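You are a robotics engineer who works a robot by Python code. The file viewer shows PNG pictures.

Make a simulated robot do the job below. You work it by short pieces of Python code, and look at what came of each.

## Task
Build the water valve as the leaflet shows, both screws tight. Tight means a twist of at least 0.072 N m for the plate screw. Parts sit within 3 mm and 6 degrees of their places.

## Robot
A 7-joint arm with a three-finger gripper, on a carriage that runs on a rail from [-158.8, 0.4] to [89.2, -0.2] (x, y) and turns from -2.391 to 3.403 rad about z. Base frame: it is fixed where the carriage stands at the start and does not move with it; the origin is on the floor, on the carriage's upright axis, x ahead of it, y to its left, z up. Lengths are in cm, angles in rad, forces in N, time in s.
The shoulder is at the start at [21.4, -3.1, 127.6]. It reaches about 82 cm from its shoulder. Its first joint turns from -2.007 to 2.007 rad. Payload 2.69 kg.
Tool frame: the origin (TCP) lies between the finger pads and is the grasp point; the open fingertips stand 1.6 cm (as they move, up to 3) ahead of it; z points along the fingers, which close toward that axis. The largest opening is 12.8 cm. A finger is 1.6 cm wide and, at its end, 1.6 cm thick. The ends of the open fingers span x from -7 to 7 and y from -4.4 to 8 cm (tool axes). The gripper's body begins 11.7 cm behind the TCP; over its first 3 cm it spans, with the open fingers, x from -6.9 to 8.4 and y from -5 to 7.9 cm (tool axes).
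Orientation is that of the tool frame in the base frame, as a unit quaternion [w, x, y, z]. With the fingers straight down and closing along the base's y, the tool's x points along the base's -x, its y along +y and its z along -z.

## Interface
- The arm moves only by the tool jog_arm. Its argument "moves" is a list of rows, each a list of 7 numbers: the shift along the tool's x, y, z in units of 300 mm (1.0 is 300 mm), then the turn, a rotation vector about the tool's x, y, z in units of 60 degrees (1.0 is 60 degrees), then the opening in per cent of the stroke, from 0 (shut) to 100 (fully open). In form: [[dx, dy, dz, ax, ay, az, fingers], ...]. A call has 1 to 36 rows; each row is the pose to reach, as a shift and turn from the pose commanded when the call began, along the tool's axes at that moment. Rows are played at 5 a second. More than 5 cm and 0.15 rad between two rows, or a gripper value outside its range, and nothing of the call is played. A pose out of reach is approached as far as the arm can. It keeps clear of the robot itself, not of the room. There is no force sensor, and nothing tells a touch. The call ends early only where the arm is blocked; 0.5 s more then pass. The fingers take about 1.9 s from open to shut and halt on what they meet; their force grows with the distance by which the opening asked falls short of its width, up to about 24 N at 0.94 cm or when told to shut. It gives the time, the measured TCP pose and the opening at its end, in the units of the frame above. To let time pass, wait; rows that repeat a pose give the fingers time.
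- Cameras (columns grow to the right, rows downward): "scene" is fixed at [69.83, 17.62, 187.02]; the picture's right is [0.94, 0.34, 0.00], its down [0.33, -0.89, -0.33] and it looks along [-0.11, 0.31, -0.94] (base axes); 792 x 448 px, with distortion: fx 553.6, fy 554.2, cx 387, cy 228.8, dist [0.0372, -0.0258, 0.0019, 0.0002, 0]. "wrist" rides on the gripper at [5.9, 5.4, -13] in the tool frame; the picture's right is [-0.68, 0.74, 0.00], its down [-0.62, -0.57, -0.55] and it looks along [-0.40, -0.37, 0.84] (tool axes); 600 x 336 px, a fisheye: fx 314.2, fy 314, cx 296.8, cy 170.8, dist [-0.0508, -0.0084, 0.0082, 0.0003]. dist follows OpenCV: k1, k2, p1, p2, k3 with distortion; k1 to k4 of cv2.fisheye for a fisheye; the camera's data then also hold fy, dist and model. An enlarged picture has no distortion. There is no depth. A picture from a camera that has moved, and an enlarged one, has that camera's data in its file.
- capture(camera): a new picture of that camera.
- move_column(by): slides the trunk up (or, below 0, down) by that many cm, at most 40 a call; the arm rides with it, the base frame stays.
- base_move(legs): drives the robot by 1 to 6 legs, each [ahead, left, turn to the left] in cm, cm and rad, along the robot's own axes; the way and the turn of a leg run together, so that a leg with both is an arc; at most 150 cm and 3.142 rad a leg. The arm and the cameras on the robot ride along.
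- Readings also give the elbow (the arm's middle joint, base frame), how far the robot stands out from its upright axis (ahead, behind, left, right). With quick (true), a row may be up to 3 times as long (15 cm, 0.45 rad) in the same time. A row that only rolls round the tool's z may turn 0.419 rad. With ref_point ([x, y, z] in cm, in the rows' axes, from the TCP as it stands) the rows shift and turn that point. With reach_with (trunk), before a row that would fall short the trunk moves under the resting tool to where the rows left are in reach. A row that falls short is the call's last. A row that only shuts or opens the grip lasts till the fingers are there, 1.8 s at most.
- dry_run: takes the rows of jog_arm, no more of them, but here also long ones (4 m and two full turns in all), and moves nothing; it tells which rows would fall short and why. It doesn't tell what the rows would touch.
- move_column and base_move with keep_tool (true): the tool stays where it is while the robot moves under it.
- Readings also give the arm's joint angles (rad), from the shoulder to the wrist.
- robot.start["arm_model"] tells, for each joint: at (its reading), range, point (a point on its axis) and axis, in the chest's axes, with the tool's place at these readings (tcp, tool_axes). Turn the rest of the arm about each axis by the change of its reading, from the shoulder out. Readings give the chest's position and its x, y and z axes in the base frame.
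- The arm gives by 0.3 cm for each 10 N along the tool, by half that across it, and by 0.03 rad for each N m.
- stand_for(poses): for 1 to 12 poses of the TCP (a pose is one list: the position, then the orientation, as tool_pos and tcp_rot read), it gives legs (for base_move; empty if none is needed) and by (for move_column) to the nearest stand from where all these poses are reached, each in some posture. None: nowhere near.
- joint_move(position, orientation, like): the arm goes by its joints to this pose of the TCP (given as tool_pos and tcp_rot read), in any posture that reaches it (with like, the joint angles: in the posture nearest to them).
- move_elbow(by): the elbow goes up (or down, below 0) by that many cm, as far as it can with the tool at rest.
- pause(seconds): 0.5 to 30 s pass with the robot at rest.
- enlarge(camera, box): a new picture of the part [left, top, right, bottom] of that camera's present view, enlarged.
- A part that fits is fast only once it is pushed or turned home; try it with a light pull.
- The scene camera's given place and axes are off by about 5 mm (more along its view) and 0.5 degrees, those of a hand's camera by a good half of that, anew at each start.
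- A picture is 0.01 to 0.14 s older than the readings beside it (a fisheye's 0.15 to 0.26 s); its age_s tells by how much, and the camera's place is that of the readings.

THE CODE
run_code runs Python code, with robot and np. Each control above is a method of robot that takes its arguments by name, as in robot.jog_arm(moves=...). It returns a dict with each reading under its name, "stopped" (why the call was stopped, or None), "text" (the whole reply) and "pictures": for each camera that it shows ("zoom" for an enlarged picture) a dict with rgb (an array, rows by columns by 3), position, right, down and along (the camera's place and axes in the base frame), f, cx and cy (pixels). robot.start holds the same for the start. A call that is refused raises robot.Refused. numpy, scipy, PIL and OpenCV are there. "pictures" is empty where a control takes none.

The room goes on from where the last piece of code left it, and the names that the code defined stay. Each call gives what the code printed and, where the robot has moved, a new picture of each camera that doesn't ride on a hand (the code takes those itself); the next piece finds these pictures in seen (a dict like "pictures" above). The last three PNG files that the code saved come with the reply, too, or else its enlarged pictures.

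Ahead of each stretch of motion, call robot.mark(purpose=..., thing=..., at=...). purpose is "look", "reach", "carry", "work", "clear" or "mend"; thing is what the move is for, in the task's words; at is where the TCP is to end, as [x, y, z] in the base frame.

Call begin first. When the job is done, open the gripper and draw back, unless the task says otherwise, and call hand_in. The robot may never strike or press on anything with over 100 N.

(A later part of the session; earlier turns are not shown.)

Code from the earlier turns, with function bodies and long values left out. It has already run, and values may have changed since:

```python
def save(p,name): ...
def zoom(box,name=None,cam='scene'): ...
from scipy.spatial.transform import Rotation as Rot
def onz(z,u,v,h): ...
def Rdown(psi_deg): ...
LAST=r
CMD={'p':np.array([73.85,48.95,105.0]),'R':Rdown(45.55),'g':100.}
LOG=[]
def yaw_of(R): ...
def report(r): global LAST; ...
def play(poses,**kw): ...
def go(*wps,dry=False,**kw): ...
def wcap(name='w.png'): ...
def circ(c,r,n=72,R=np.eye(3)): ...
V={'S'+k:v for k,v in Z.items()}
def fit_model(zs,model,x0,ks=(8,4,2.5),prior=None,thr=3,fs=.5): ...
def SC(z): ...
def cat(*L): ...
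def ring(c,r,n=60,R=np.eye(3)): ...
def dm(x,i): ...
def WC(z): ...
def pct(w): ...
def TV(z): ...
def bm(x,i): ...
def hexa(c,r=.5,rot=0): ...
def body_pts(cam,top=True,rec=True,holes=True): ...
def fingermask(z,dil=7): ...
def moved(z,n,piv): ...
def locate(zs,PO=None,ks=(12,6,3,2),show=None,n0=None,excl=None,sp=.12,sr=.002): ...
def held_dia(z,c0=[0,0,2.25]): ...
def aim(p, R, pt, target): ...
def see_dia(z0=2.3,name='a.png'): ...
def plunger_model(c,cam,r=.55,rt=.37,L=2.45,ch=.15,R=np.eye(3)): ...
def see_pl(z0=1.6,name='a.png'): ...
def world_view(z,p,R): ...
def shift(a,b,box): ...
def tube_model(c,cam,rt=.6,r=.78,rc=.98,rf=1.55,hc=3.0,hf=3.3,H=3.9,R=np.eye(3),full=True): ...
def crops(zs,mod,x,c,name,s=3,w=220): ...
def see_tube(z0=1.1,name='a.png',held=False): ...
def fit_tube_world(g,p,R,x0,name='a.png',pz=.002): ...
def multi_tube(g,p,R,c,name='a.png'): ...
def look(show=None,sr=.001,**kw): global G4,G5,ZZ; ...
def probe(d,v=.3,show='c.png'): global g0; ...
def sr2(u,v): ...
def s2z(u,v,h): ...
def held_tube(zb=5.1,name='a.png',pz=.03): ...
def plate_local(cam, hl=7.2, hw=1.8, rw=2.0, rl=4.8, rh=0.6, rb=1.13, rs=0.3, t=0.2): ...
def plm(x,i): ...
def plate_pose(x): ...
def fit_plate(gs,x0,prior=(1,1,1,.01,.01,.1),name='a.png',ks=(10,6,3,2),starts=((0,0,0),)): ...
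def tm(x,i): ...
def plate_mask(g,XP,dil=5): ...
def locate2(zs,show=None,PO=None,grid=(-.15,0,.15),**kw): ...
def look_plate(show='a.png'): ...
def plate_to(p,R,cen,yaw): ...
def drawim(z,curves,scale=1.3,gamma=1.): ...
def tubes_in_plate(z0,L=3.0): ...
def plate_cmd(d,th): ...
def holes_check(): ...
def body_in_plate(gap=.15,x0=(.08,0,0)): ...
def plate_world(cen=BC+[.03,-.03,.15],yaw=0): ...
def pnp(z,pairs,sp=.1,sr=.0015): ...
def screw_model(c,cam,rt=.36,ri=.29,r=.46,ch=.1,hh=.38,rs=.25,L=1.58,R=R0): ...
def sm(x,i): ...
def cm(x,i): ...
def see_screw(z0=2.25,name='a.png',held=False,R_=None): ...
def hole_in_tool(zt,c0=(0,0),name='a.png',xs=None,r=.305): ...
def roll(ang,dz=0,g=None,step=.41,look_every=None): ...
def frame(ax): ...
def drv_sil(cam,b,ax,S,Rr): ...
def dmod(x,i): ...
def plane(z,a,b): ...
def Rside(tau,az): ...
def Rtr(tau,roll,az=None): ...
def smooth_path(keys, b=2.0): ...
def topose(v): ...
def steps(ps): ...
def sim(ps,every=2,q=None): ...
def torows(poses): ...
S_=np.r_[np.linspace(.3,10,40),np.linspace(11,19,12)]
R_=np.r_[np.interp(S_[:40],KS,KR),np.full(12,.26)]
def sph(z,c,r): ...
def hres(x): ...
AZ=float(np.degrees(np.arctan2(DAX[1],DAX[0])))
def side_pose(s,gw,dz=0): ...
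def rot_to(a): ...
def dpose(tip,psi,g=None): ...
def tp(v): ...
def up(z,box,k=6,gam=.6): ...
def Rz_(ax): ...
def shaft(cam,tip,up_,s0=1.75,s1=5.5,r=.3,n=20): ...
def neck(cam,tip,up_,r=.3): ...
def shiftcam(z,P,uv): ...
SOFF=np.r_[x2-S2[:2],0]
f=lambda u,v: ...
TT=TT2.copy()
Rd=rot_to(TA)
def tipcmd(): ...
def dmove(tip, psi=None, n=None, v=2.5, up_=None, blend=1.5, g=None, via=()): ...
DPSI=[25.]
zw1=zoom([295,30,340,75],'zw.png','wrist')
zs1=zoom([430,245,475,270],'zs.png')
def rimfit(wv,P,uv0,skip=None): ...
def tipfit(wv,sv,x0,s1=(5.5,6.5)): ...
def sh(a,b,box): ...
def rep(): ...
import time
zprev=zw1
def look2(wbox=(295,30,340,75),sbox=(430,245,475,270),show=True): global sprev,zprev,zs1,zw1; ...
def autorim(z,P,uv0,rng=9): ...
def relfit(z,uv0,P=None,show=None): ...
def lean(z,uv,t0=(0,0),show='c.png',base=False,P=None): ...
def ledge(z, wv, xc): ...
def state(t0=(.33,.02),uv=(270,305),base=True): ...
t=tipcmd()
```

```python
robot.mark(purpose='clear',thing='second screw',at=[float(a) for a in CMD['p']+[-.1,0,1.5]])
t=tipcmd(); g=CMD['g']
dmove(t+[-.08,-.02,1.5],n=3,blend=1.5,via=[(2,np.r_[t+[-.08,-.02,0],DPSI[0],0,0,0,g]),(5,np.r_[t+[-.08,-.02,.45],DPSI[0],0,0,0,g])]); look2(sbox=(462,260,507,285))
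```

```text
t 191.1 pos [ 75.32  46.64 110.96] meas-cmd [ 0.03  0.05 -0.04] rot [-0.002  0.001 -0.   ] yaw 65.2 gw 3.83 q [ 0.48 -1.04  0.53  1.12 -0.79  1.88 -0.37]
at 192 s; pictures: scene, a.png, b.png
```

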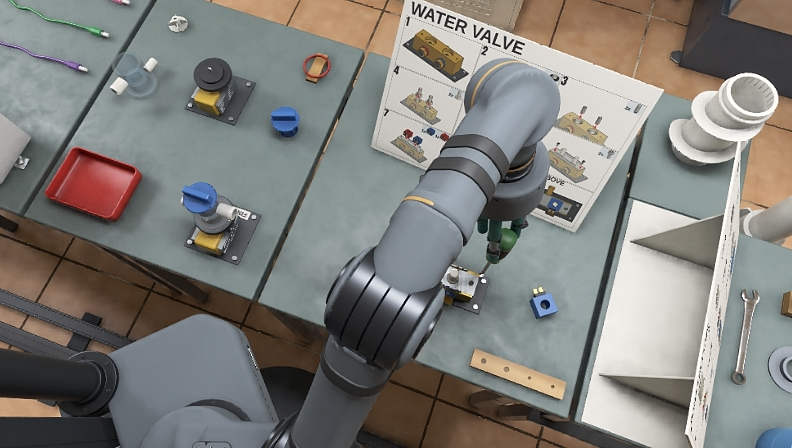

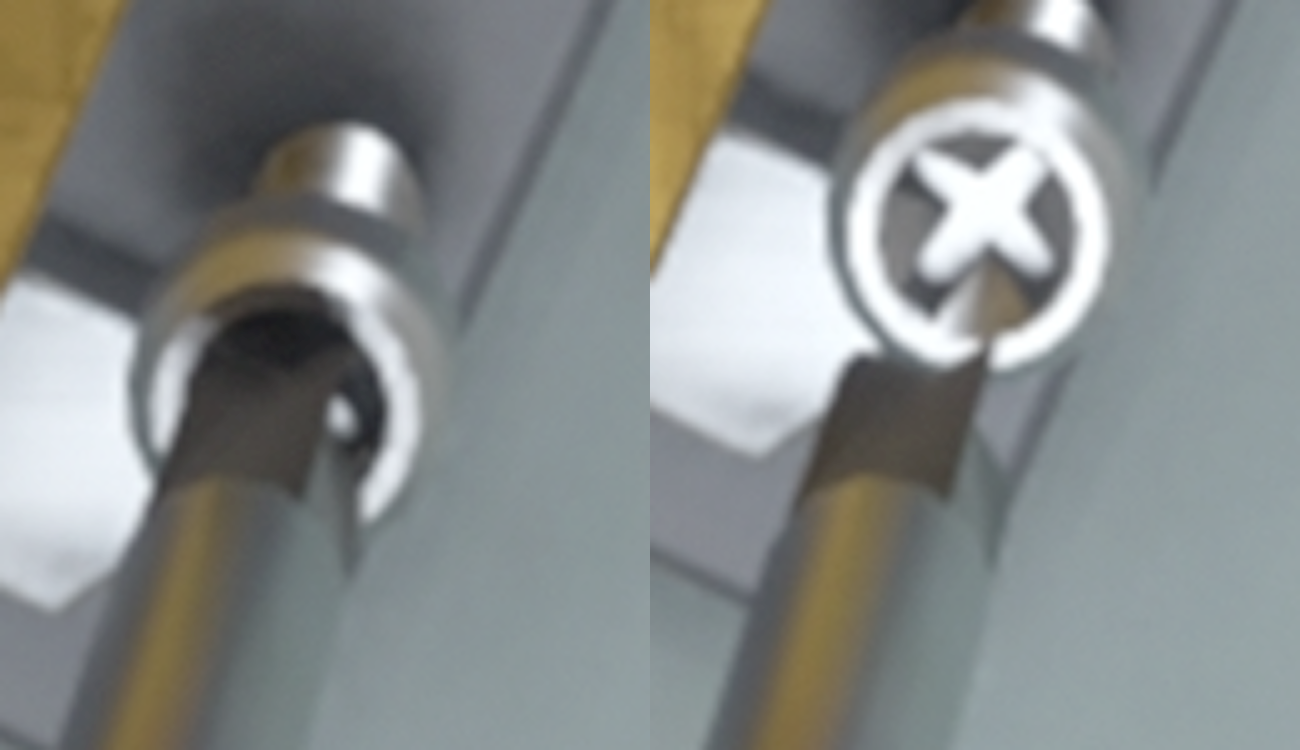

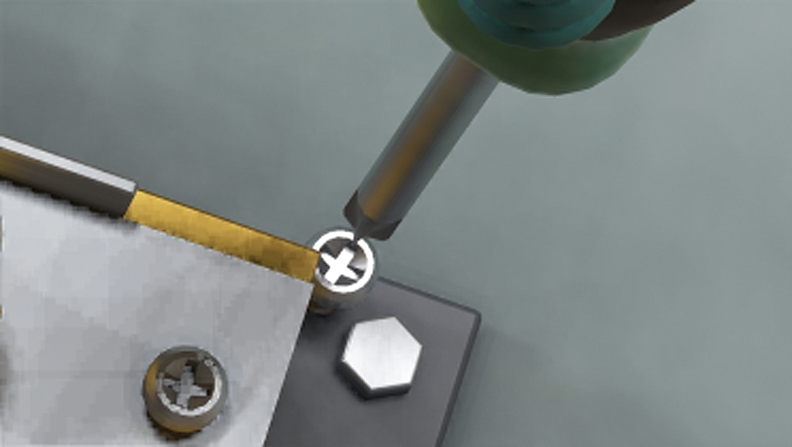

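```python
sv=SC(zs1)
x,sd,res,D=fit_model([sv],lambda x,i:cat(ring(np.r_[x[:2],90.05],.365,30),ring(np.r_[x[:2],90.05],.286,30)),onz(sv,343,262,90.05)[:2],ks=(4,2.5,2)); print('screw 2 (scene)',x,res,'SOFF',SOFF)
S2n=np.r_[x,90.05]-SOFF
x,sd,res,D=fit_model([sv],lambda x,i:cat(ring(np.r_[x[:2],94.05],.365,30),ring(np.r_[x[:2],94.05],.286,30)),onz(sv,188,385,94.05)[:2],ks=(4,2.5,2)); print('screw 1 (scene)',x,res)
print('bolt',onz(sv,381,354,88.92),'corner',onz(sv,321,252,93.08)); V['Sscr']=zs1
print(S2n)
PICK=side_pose(3.7,4.1,0) if False else None
print(np.round(S_,2),np.round(R_,2))
pP=np.array([75.99,55.89,91.11]); RP=Rside(14.1,AZ)
DP=RP@Rd; tauP=np.degrees(np.arcsin(-DP[2,2])); azP=np.degrees(np.arctan2(DP[1,2],DP[0,2])); rP=Rot.from_matrix(Rside(tauP,azP).T@DP).as_rotvec(degrees=True)[2]
print(tauP,azP,rP,'tip',pP+RP@TT)
g=CMD['g']; r0=270-DPSI[0]
keys=[(0,np.r_[CMD['p'],90,r0,g,0]),(2,np.r_[CMD['p']+[0,.5,5],89,r0-3,g,0]),(8,np.r_[73.5,48.5,117,66,150,g,0]),(10.5,np.r_[74,51.5,110,28,70,g,0]),(8,np.r_[75.3,54.8,100.5,4,10,g,azP]),(3,np.r_[pP+[0,0,1.2],tauP,rP,g,azP]),(2.5,np.r_[pP+[0,0,.05],tauP,rP,g,azP])]
ps=[tp(v) for v in smooth_path(keys,2.0)]; print(len(ps),steps(ps))
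for i,(p,R,_) in enumerate(ps):
    if i%3==0: print(i,'tip',(p+R@TT).round(1))
sim(ps,4); print(robot.dry_run(moves=torows(ps[:36]))['text'])
```

```text
screw 2 (scene) [76.461 45.92 ] 0.15305385321728127 SOFF [0.012 0.05  0.   ]
screw 1 (scene) [74.986 42.859] 0.30849266700874123
bolt [77.295 45.358 88.92 ] corner [75.987 45.046 93.08 ]
[76.449 45.871 90.05 ]
[ 0.3   0.55  0.8   1.05  1.29  1.54  1.79  2.04  2.29  2.54  2.79  3.04  3.28  3.53  3.78  4.03  4.28  4.53  4.78  5.03  5.27  5.52  5.77  6.02  6.27  6.52
  6.77  7.02  7.26  7.51  7.76  8.01  8.26  8.51  8.76  9.01  9.25  9.5   9.75 10.   11.   11.73 12.45 13.18 13.91 14.64 15.36 16.09 16.82 17.55 18.27 19.  ] [1.01 1.32 1.44 1.55 1.62 1.64 1.65 1.66 1.66 1.66 1.66 1.66 1.67 1.67 1.68 1.68 1.68 1.68 1.68 1.68 1.66 1.64 1.62 1.6  1.54 1.49 1.43 1.38 1.34 1.31 1.3
 1.29 1.28 1.3  1.32 1.34 1.35 1.3  1.26 0.99 0.26 0.26 0.26 0.26 0.26 0.26 0.26 0.26 0.26 0.26 0.26 0.26]
3.0532403805675883 0.5078495999147331 -0.10169402211424446 tip [95.4   56.074 88.663]
36 (np.float64(2.6549472942689234), 0.14719664989551248)
0 tip [76.6 46.1 92.1]
3 tip [77.7 46.9 96.7]
6 tip [80.  47.9 97.8]
9 tip [82.  48.9 99.1]
12 tip [84.6 50.1 99.5]
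15 tip [87.2 51.2 99.5]
18 tip [89.5 52.2 99.9]
21 tip [ 91.3  53.  100.2]
24 tip [92.9 54.  99. ]
27 tip [94.2 54.8 98.1]
30 tip [95.  55.7 93.8]
33 tip [95.4 56.1 89.2]
0 [ 75.3  46.7 111.7] [ 0.47 -1.03  0.52  1.11 -0.8   1.9  -0.39] 0.0 elbow [ 66.  26. 137.] wrist [ 70.  49. 139.] cam [ 66.  45. 123.]
4 [ 74.8  47.4 116.3] [ 0.37 -1.02  0.42  1.11 -0.95  1.97 -0.63] 0.0 elbow [ 63.  26. 138.] wrist [ 66.  49. 143.] cam [ 65.  43. 127.]
8 [ 73.9  48.1 116.8] [ 0.4  -1.22  0.35  1.3  -1.06  1.78 -0.78] 0.0 elbow [ 61.  23. 140.] wrist [ 60.  47. 141.] cam [ 65.  40. 126.]
12 [ 73.6  49.1 115.7] [ 0.43 -1.37  0.33  1.5  -1.2   1.61 -0.96] 0.0 elbow [ 60.  22. 140.] wrist [ 56.  45. 137.] cam [ 66.  40. 125.]
16 [ 73.8  50.2 113. ] [ 0.42 -1.44  0.38  1.68 -1.37  1.5  -1.2 ] 0.0 elbow [ 58.  24. 139.] wrist [ 53.  45. 131.] cam [ 68.  41. 124.]
20 [ 74.   51.4 110.3] [ 0.35 -1.42  0.49  1.79 -1.53  1.51 -1.53] 0.0 elbow [ 57.  27. 137.] wrist [ 51.  46. 125.] cam [ 68.  46. 123.]
24 [ 74.6  52.9 105.8] [ 0.23 -1.3   0.68  1.8  -1.66  1.56 -1.89] 0.0 elbow [ 54.  33. 134.] wrist [ 49.  49. 118.] cam [ 66.  52. 119.]
28 [ 75.2  54.6 101. ] [ 0.05 -1.09  0.94  1.72 -1.78  1.69 -2.31] 0.0 elbow [ 52.  39. 128.] wrist [ 48.  53. 109.] cam [ 64.  58. 111.]
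32 [76.  55.9 92.2] [-0.07 -0.93  1.25  1.53 -1.81  1.69 -2.45] 0.0 elbow [ 51.  44. 120.] wrist [49. 55. 99.] cam [ 64.  62. 101.]
35 [76.  55.9 91.2] [-0.07 -0.92  1.28  1.5  -1.82  1.69 -2.44] 0.0 elbow [ 51.  44. 119.] wrist [49. 55. 98.] cam [65. 62. 99.]
every row is in reach
at 194 s; pictures: scene
```

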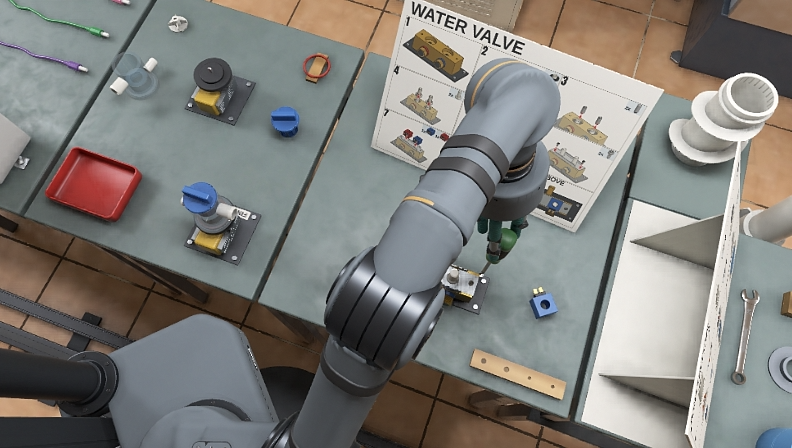

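```python
S2n=np.array([76.45,45.90,90.05])
robot.mark(purpose='carry',thing='screwdriver',at=[float(a) for a in pP])
play(ps); time.sleep(.5)
w=wcap('w.png'); zs=zoom([470,190,620,275],'zs.png')
```

```text
t 201.2 pos [75.99 55.88 91.21] meas-cmd [ 0.   -0.01  0.05] rot [ 0.002 -0.004  0.004] yaw -88.6 gw 3.83 q [-0.08 -0.9   1.28  1.51 -1.82  1.69 -2.43]
at 202 s; pictures: scene, w.png, zs.png
```

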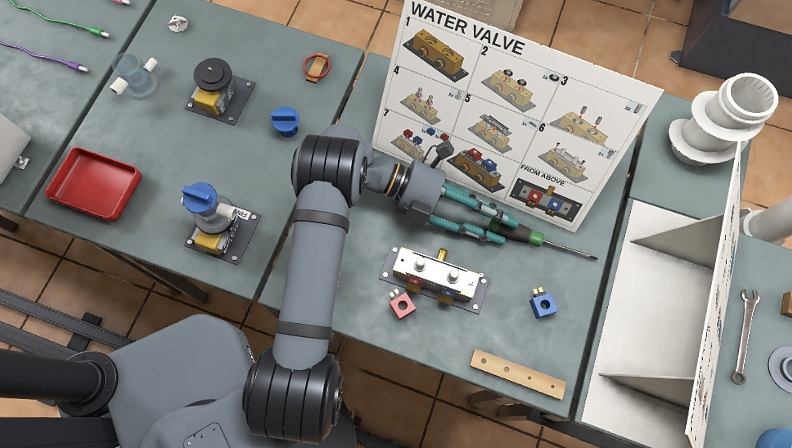

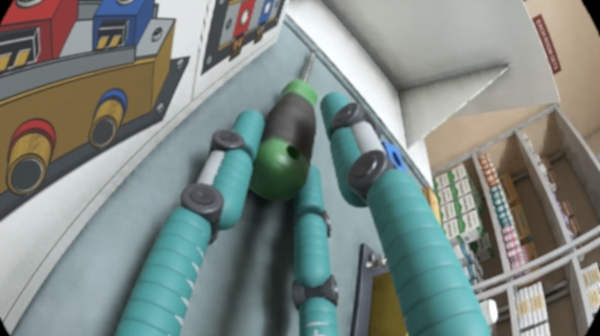

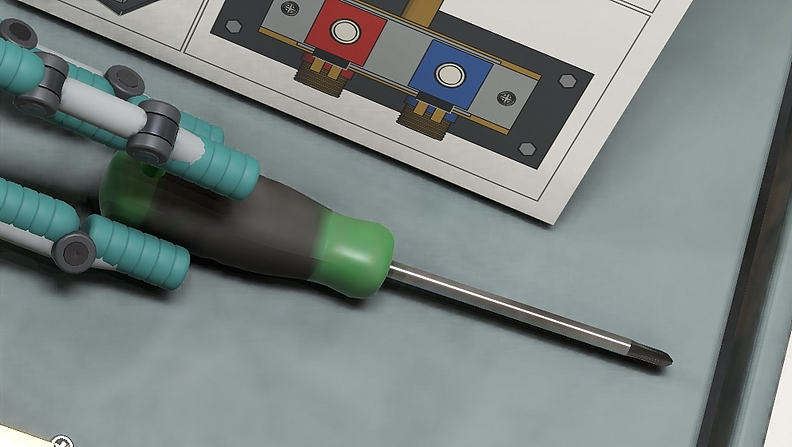

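```python
p0=CMD['p'].copy(); PS2=204.
H2=np.array([76.45,45.90,96.7])
k1=[(0,np.r_[p0,14.1,0,CMD['g'],AZ]),(1.5,np.r_[p0+[0,0,.02],14.1,0,pct(4.5),AZ]),(2,np.r_[p0+[0,0,.25],14.1,0,pct(5.2),AZ]),(2.5,np.r_[p0+[-.6,-.2,4.5],18,2,pct(5.2),AZ])]
k2=[(6,np.r_[76,50.5,100.5,54,32,pct(3.2),0]),(5,np.r_[76.45,46.2,100,86,62,pct(2.0),0]),(2,np.r_[H2,90,270-PS2,pct(2.0),0])]
ps=[topose(v) for v in smooth_path(k1+k2,1.6)]; print(len(ps),steps(ps), np.abs(ps[-1][1]-Rdown(PS2)).max())
for p,R,g_ in ps[:7]: print(p.round(2),round(g_*.128,2))
sim(ps,4)
if steps(ps)[1]<.15:
    robot.mark(purpose='reach',thing='second screw',at=[float(a) for a in H2])
    play(ps); time.sleep(.6); w=wcap('w.png'); zw=zoom([255,70,345,160],'zw.png','wrist')
```

```text
21 (np.float64(1.6595609400038593), 0.1501606470200796) 2.220446049250313e-16
[75.99 55.89 91.16] 3.15
[75.99 55.89 91.18] 4.06
[75.99 55.89 91.26] 4.71
[75.97 55.88 91.47] 5.04
[75.84 55.84 92.46] 5.19
[75.61 55.76 94.11] 5.2
[75.46 55.49 95.55] 5.11
0 [76.  55.9 91.2] [-0.08 -0.9   1.28  1.51 -1.82  1.68 -2.43] 0.0 elbow [ 51.  44. 119.] wrist [49. 55. 98.] cam [65. 62. 99.]
4 [75.8 55.8 92.5] [-0.07 -0.92  1.22  1.55 -1.8   1.67 -2.44] 0.0 elbow [ 51.  44. 120.] wrist [ 49.  55. 100.] cam [ 65.  61. 101.]
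8 [75.6 53.9 97.3] [ 0.08 -1.04  0.88  1.7  -1.55  1.44 -2.36] 0.0 elbow [ 54.  39. 129.] wrist [ 51.  54. 111.] cam [ 67.  58. 109.]
12 [ 76.   50.5 100.3] [ 0.25 -1.05  0.57  1.74 -1.1   1.19 -2.4 ] 0.0 elbow [ 60.  31. 136.] wrist [ 59.  51. 123.] cam [ 74.  53. 115.]
16 [ 76.3  47.2 100.1] [ 0.4  -0.93  0.49  1.66 -0.54  1.12 -2.59] 0.0 elbow [ 66.  26. 137.] wrist [ 71.  47. 128.] cam [ 82.  46. 114.]
20 [76.5 45.9 96.7] [ 0.47 -0.88  0.58  1.64 -0.29  1.08 -2.66] 0.0 elbow [ 69.  27. 136.] wrist [ 76.  46. 125.] cam [ 84.  43. 110.]
at 202 s; pictures: none, as the robot has not moved
```

```python
k1=[(0,np.r_[p0,14.1,0,CMD['g'],AZ]),(1.5,np.r_[p0+[0,0,.02],14.1,0,pct(4.4),AZ]),(2.5,np.r_[p0+[0,0,.25],14.1,0,pct(4.9),AZ]),(2.5,np.r_[p0+[-.6,-.2,4.5],18,2,pct(5.0),AZ])]
k2=[(6,np.r_[76,50.5,100.5,54,32,pct(3.2),0]),(5.5,np.r_[76.45,46.2,100,86,62,pct(2.0),0]),(2,np.r_[H2,90,270-PS2,pct(2.0),0])]
ps=[topose(v) for v in smooth_path(k1+k2,1.6)]; print(len(ps),steps(ps))
if steps(ps)[1]<.15:
    robot.mark(purpose='reach',thing='second screw',at=[float(a) for a in H2])
    play(ps); time.sleep(.6); w=wcap('w.png'); zw=zoom([255,70,345,160],'zw.png','wrist')
```

```text
22 (np.float64(1.6427216626289116), 0.13663567287993586)
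t 211.6 pos [76.43 45.9  96.77] meas-cmd [-0.02  0.    0.07] rot [-0.     0.     0.002] yaw -155.9 gw 1.97 q [ 0.42 -0.8   0.55  1.66 -0.3   1.09 -2.67]
at 212 s; pictures: scene, w.png, zw.png
```

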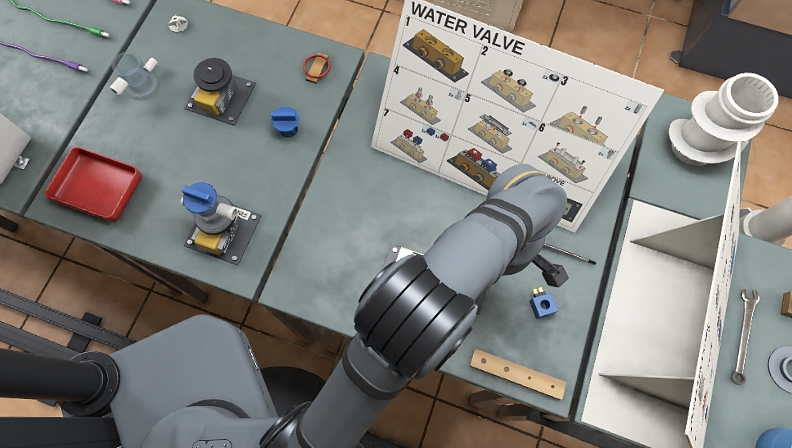

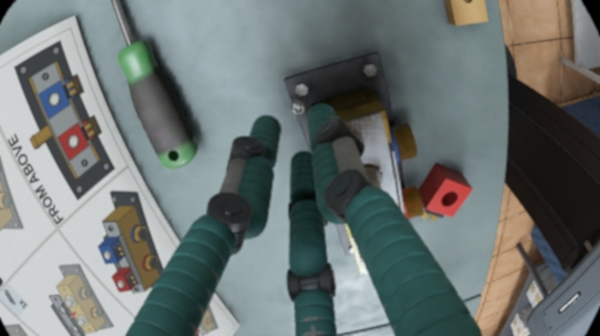

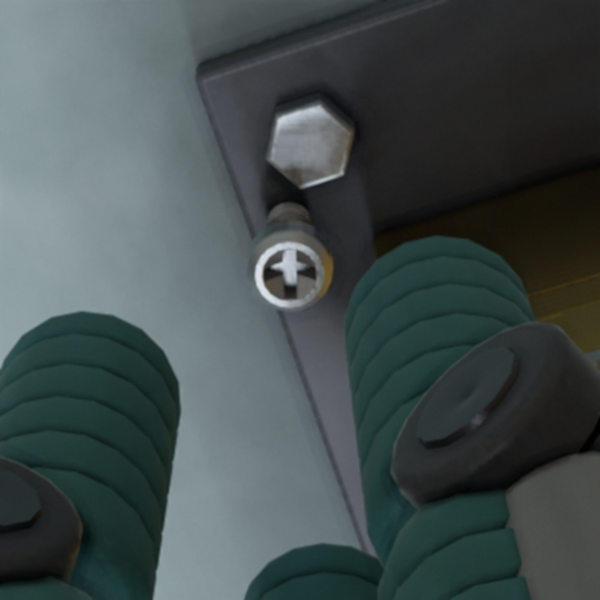

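```python
def rim_in_tool(z,uv,zt):
    tv=TV(z); c=onz(tv,*uv,zt)
    x,sd,res,D=fit_model([tv],lambda x,i:cat(ring(np.r_[x[:2],zt],.365,30),ring(np.r_[x[:2],zt],.286,30)),c[:2],ks=(5,3,2)); return np.r_[x,zt],res
zb=zoom([270,40,400,170],'zb.png','wrist')
c,res=rim_in_tool(zw,(290,275),6.68); print(c,res, 'world offset',(CMD['R']@c).round(2))
wv=WC(zw); print('screw by reading',onz(wv,290,275,90.05),'bolt',onz(wv,310,143,88.92),'corner foot',onz(wv,374,235,88.63))
```

```text
[-0.082  0.021  6.68 ] 0.17550712097239105 world offset [-0.07 -0.05 -6.68]
screw by reading [76.51  46.128 90.05 ] bolt [77.42  45.601 88.92 ] corner foot [76.115 45.272 88.63 ]
at 212 s; pictures: zb.png
```

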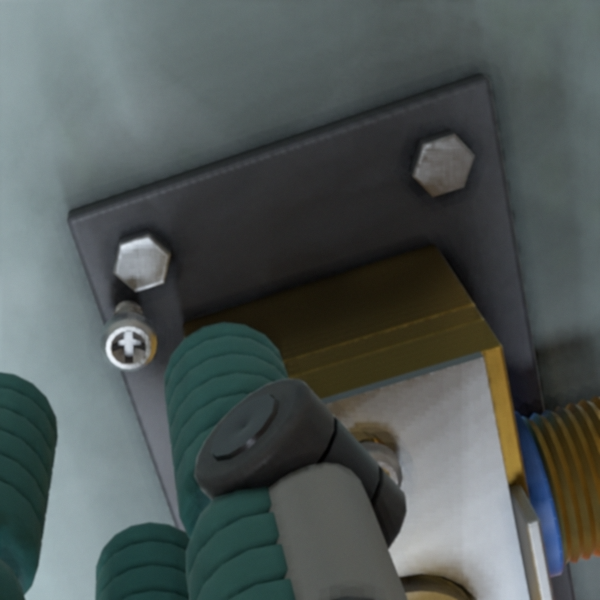

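```python
HT=CMD['p']+CMD['R']@c+[.02,.03,0]; print(HT)
def tilted(psi,deg,az): 
    a=np.radians(az); t=np.radians(deg); return rot_to([np.sin(t)*np.cos(a),np.sin(t)*np.sin(a),np.cos(t)])@Rdown(psi)
RS2=tilted(205,3,50); pS2=HT-RS2@np.array([0,0,2.2])
robot.mark(purpose='reach',thing='second screw',at=[float(a) for a in pS2])
go(dict(p=pS2+[0,0,1.2],R=RS2,v=1.2),dict(p=pS2,v=.6),blend=1.5); time.sleep(.6)
x=see_screw(2.2); w=wcap('w.png')
```

```text
[76.403 45.877 90.02 ]
t 213.3 pos [76.48 45.9  92.19] meas-cmd [ 0.   -0.07 -0.03] rot [ 0.002 -0.001 -0.001] yaw -155.1 gw 1.97 q [ 0.41 -0.78  0.67  1.64 -0.26  1.02 -2.7 ]  
(86, 0.2351028234589097, array([-0.032,  0.069,  2.1  ,  0.018,  0.053])) (85, 0.2570602256392319, array([-0.032,  0.069,  2.101,  0.018,  0.053]))
at 213 s; pictures: scene, a.png, w.png
```

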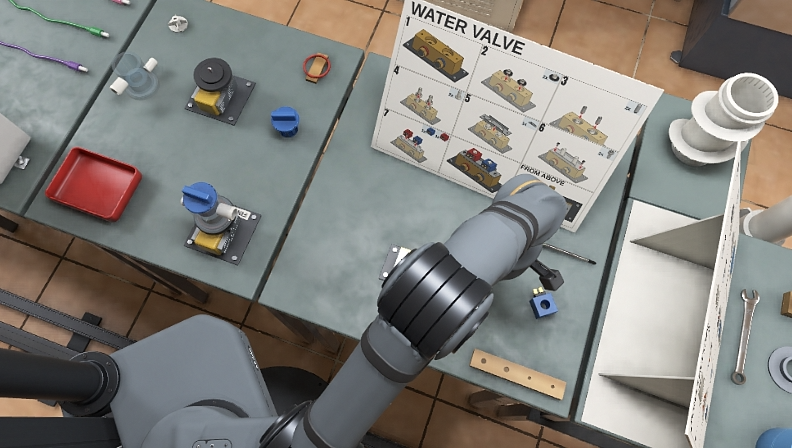

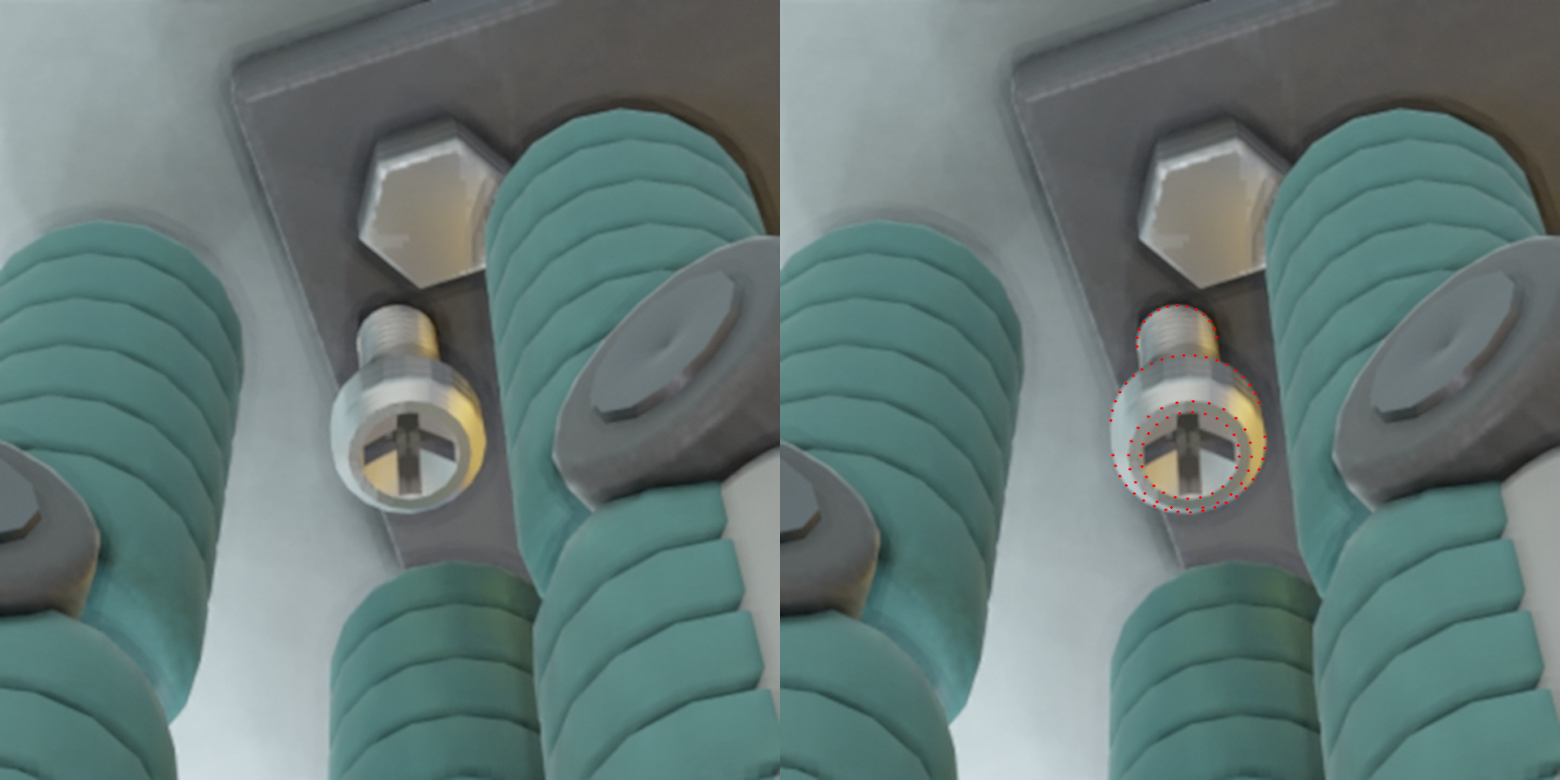

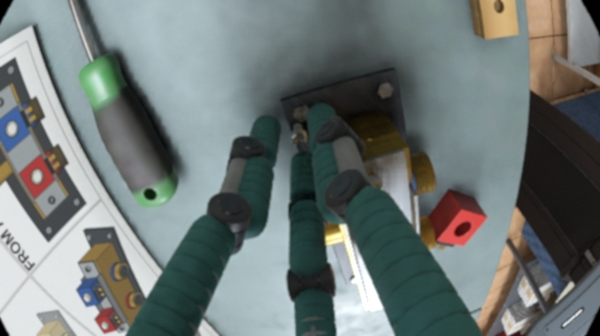

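```python
print([(round(l[4]*.1281,2),l[5]) for l in LOG if l[4]<5][-8:])
play([(CMD['p'].copy(),CMD['R'].copy(),pct(w_)) for w_ in (1.4,1.0,0.6,0.3,0.3)]); time.sleep(.6)
x=see_screw(2.15,held=True)
```

```text
[(0.5, 1.08), (0.5, 1.08), (0.3, 0.93), (0.3, 0.93), (0.3, 0.93), (0.3, 0.93), (0.3, 0.88), (0.3, 0.88)]
t 214.7 pos [76.5  45.9  92.18] meas-cmd [ 0.02 -0.07 -0.04] rot [ 0.002 -0.001 -0.001] yaw -155.1 gw 0.87 q [ 0.41 -0.78  0.67  1.64 -0.26  1.02 -2.7 ]  
(39, 0.2759652869936352, array([-0.069, -0.075,  2.146, -0.01 ,  0.06 ])) (26, 0.5404030556728234, array([ 0.004, -0.136,  2.15 , -0.054,  0.006]))
at 215 s; pictures: scene, a.png
```

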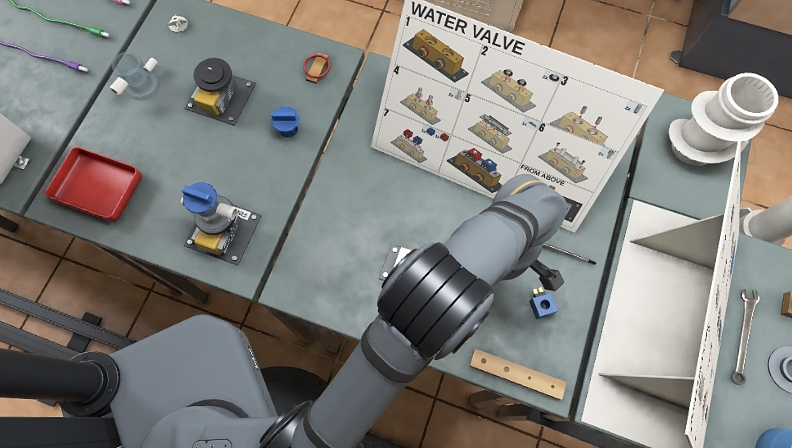

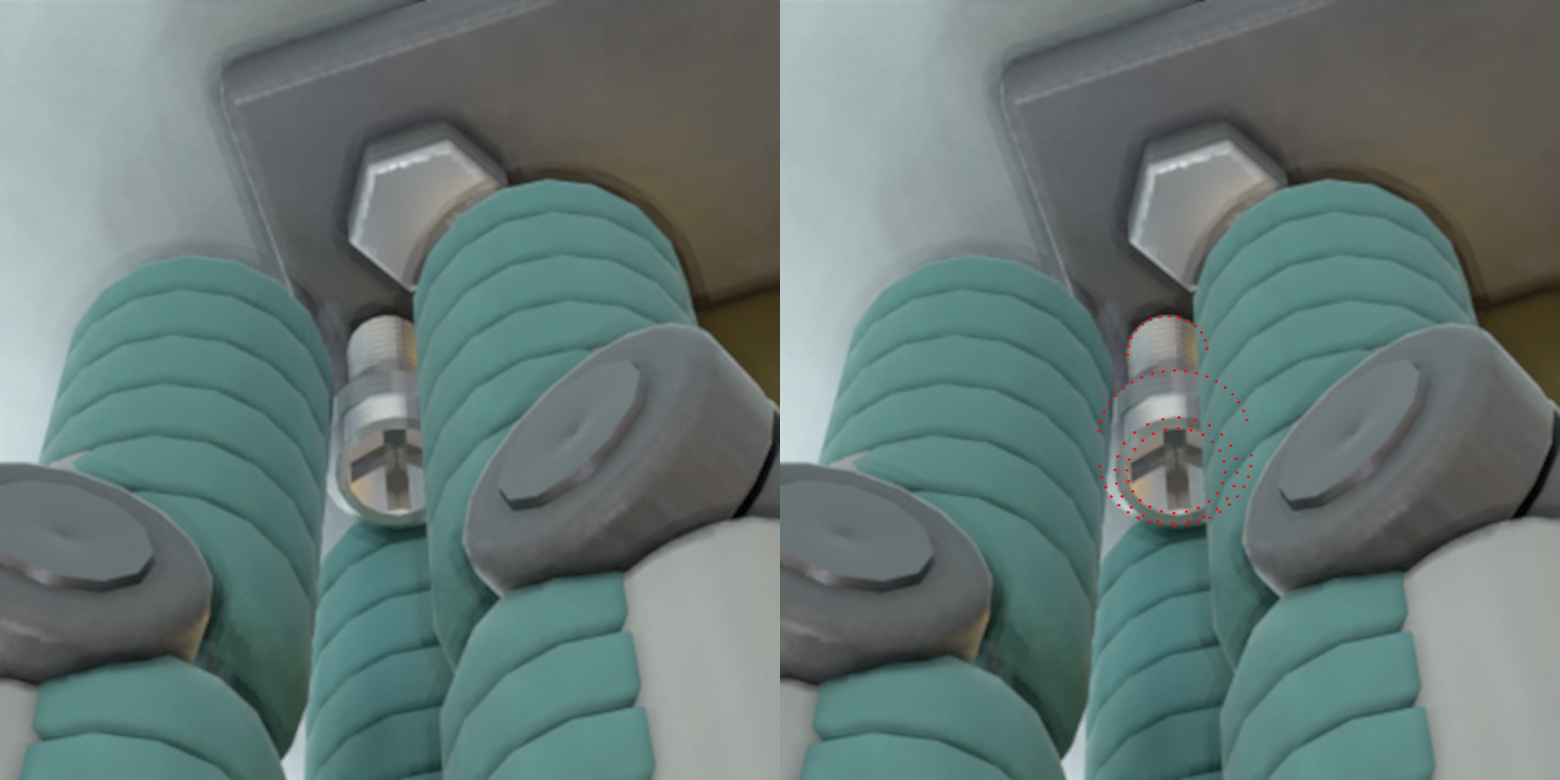

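```python
HL=np.array([62.60,42.83,93.23]); pH=HL+[0,0,3.62+.8]
robot.mark(purpose='carry',thing='second screw',at=[float(a) for a in HL+[0,0,3.1]])
p0=CMD['p'].copy()
go(dict(p=p0-CMD['R'][:,2]*1.0,v=.8),dict(p=p0-CMD['R'][:,2]*8.6,v=2.8),dict(p=[63.2,43.2,101.2],R=Rdown(200),v=3),dict(p=pH,v=1.6),blend=1.8); time.sleep(.6)
xs=see_screw(2.15,held=True,name='b.png'); w=wcap('w.png')
```

```text
t 217.5 pos [62.49 42.85 97.55] meas-cmd [-0.11  0.02 -0.1 ] rot [-0.006  0.001  0.001] yaw -160.0 gw 0.87 q [ 0.31 -1.03  0.32  2.02 -0.25  0.94 -2.22]  
(44, 0.31409091415977924, array([-0.071, -0.079,  2.148, -0.011,  0.055])) (43, 0.36049568762269646, array([-0.073, -0.078,  2.147, -0.01 ,  0.056]))
at 218 s; pictures: scene, b.png, w.png
```

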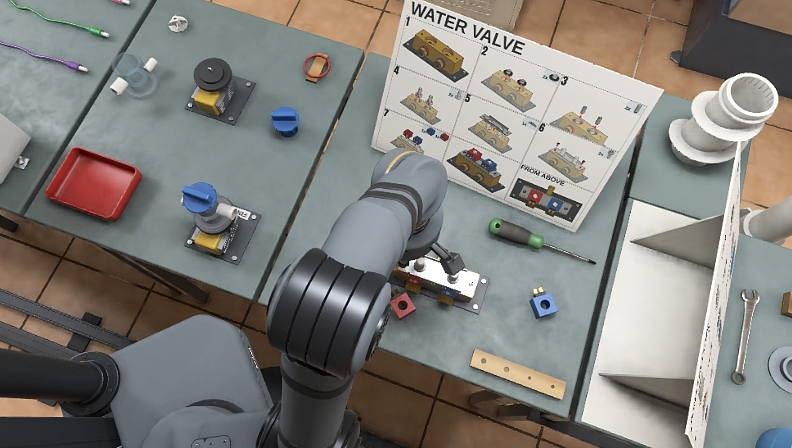

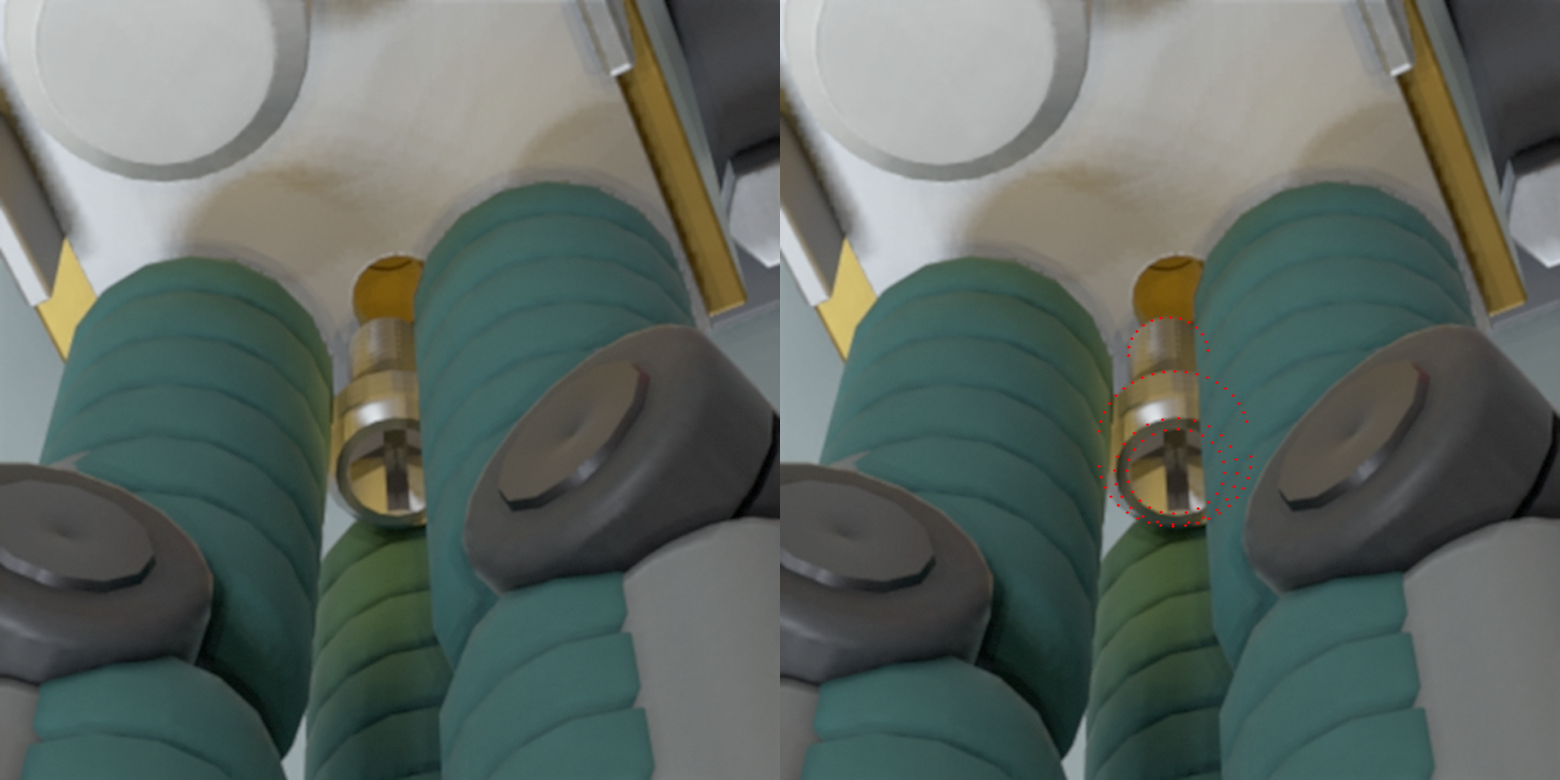

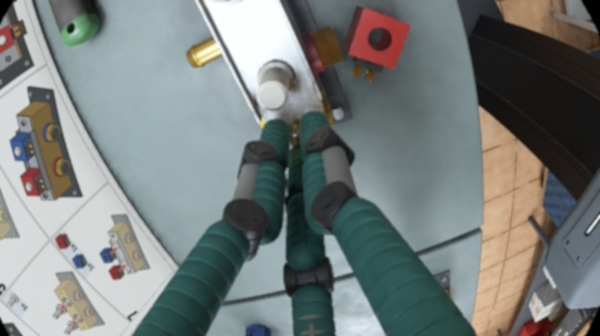

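```python
foot=xs[:3]+Rot.from_rotvec([xs[3],xs[4],0]).apply([0,0,1.46]); print('foot',foot)
zt=(CMD['p'][2]+LAST['tool_pos'][2])/2-93.23
h=hole_in_tool(zt,(0,0),xs=circ(foot,.25,30)); print(h,'world offset',CMD['R']@(h-foot))
zr=zoom([335,0,425,90],'c.png','wrist'); V['Wred']=zr; RedPose=(CMD['p'].copy(),CMD['R'].copy(),dict(LAST))
```

```text
foot [ 0.009 -0.063  3.605]
(33, 0.11907550352880847, array([-0.028,  0.002])) (32, 0.11997616857708127, array([-0.028,  0.002]))
[-0.028  0.002  4.37 ] world offset [-0.013 -0.073 -0.765]
at 218 s; pictures: a.png, c.png
```

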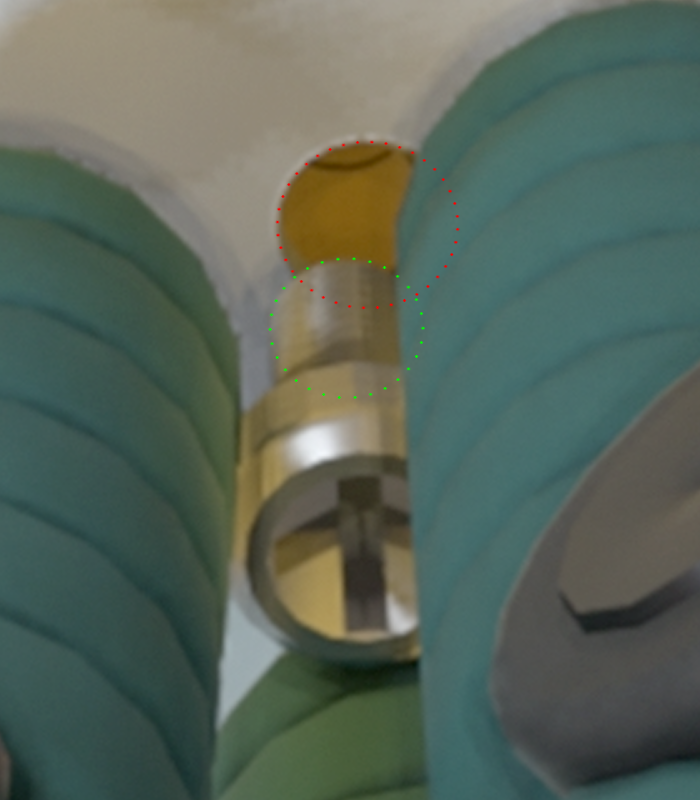

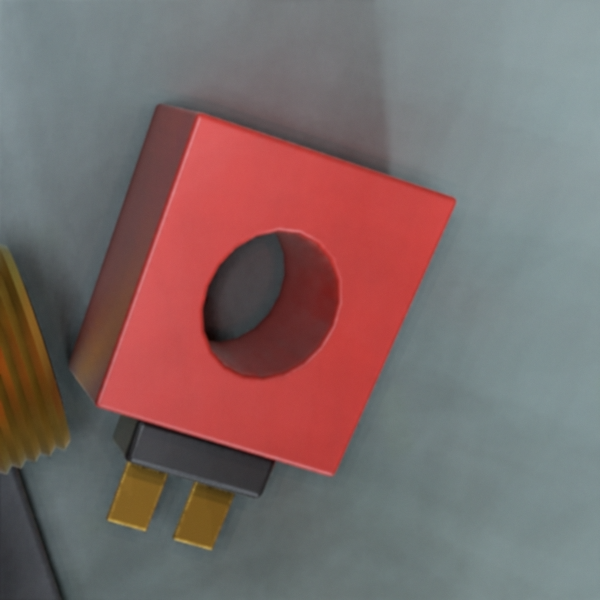

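```python
for l in LOG:
    if l[4]<20 and abs(l[0][0]-75)<.5 and abs(l[0][1]-42.85)<.5: print(l[0].round(2),(l[2]-l[0]).round(2),round(yaw_of(l[1])),round(l[4]*.1281,2),l[5])
p0=CMD['p'].copy(); d=np.array([-.013,-.073,0])
go(dict(p=p0+d+[0,0,-.45],n=1.5),dict(p=p0+d+[0,0,-1.25],n=3),blend=1.2); time.sleep(.6)
xs=see_screw(2.15,held=True,name='b.png')
```

```text
[75.   42.83 97.5 ] [ 0.02 -0.06 -0.03] 180 0.3 0.93
[74.97 42.8  96.55] [ 0.   -0.02 -0.03] 180 0.3 0.93
[74.97 42.8  96.19] [ 0.   -0.08  0.11] 180 0.3 0.93
[74.97 42.8  96.19] [-0.08  0.08  0.  ] -60 0.3 0.88
[74.97 42.8  96.44] [-0.07  0.09 -0.25] -60 0.3 0.88
[74.97 42.8  96.24] [-0.06  0.09 -0.01] -60 1.7 1.74
t 218.9 pos [62.57 42.71 96.38] meas-cmd [-0.02 -0.05 -0.02] rot [-0.004  0.001  0.001] yaw -160.0 gw 0.87 q [ 0.32 -1.04  0.35  2.05 -0.23  0.88 -2.2 ]  
(31, 0.5989348948152157, array([-0.087, -0.078,  2.154,  0.055, -0.038])) (26, 0.7584739572209573, array([-0.009, -0.116,  2.15 , -0.034,  0.116]))
at 219 s; pictures: scene, b.png
```

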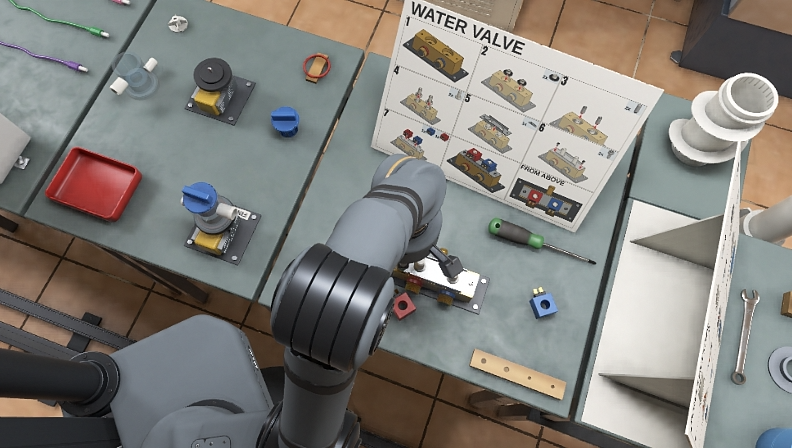

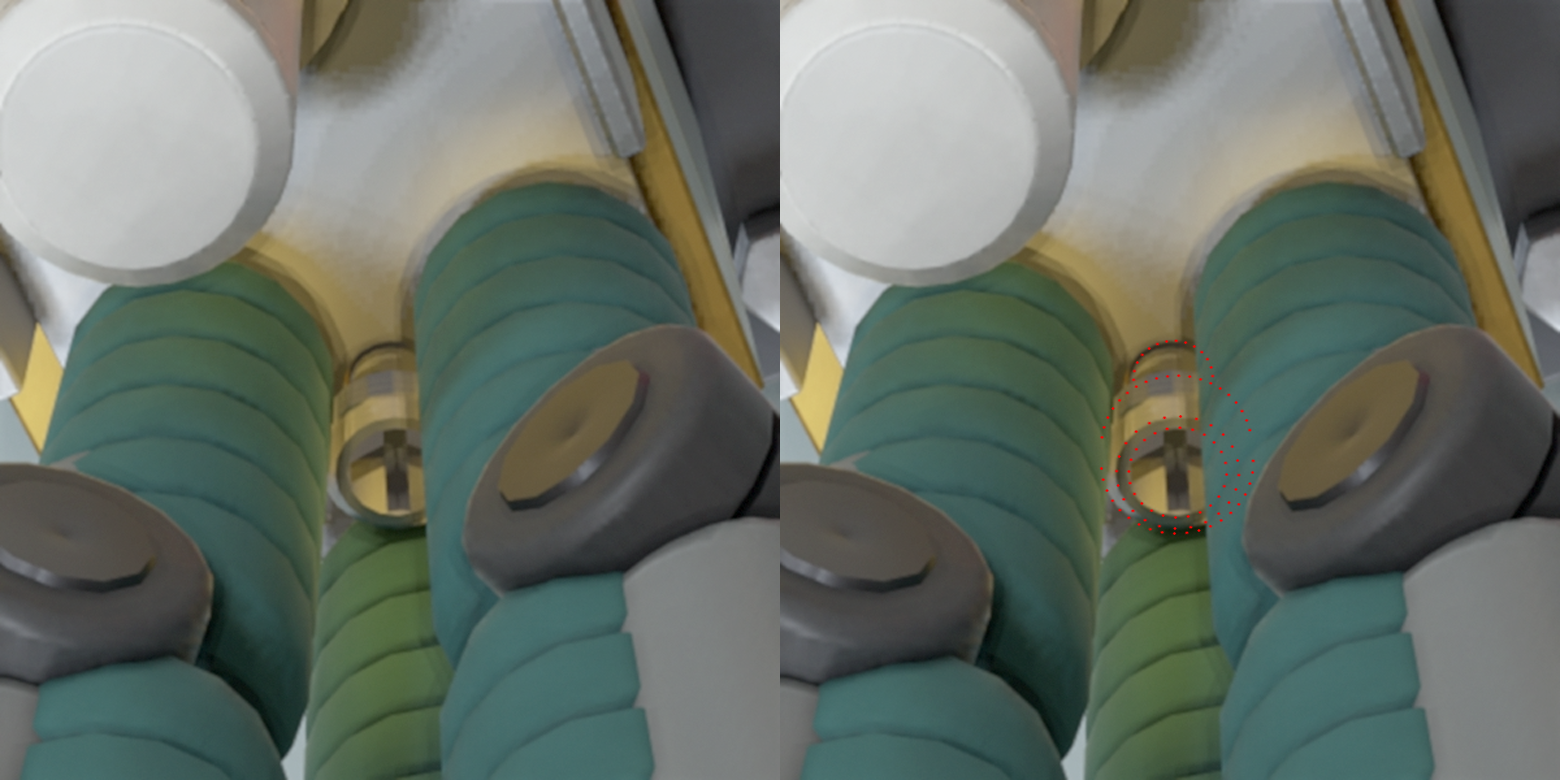

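```python
def rollabout(ang,ref,dz=0,step=.41,g=None):
    n=int(np.ceil(abs(ang)/step)); R_0=CMD['R'].copy(); p_=CMD['p'].copy(); g=CMD['g'] if g is None else g; ref=np.array(ref,float)
    rows=[[0,0,float(dz*k/n/30),0,0,float(ang*k/n/np.radians(60)),float(g)] for k in range(1,n+1)]
    r=robot.jog_arm(moves=rows,ref_point=[float(a) for a in ref])
    R1=R_0@Rot.from_euler('z',ang).as_matrix()
    CMD.update(p=p_+R_0@ref-R1@ref+R_0[:,2]*dz,R=R1,g=g); report(r); return r
robot.mark(purpose='work',thing='second screw (start it by hand)',at=[62.6,42.8,96.15])
p0=CMD['p'].copy()
go(dict(p=np.r_[(p0+CMD['R']@[.04,.01,0])[:2],96.14],n=2),blend=1)
try:
    rollabout(np.radians(260),[-.06,-.075,0])
except robot.Refused as e:
    print('refused',e)
time.sleep(.6); xs=see_screw(2.15,held=True,name='b.png')
```

```text
t 219.8 pos [62.55 42.84 96.12] meas-cmd [-0.08  0.08 -0.02] rot [-0.004  0.001  0.001] yaw -160.0 gw 0.87 q [ 0.32 -1.04  0.35  2.05 -0.23  0.87 -2.2 ]  
t 222.7 pos [62.53 42.85 96.02] meas-cmd [-0.05 -0.05 -0.12] rot [-0.009  0.001 -0.   ] yaw -60.0 gw 0.87 q [-0.02 -0.59  0.25  2.21 -0.21  0.8   2.24]  
(37, 0.41839942872637437, array([-0.06 , -0.072,  2.147,  0.007,  0.009])) (25, 0.754871770444353, array([ 0.051, -0.043,  2.149,  0.017, -0.02 ]))
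at 223 s; pictures: scene, b.png
```

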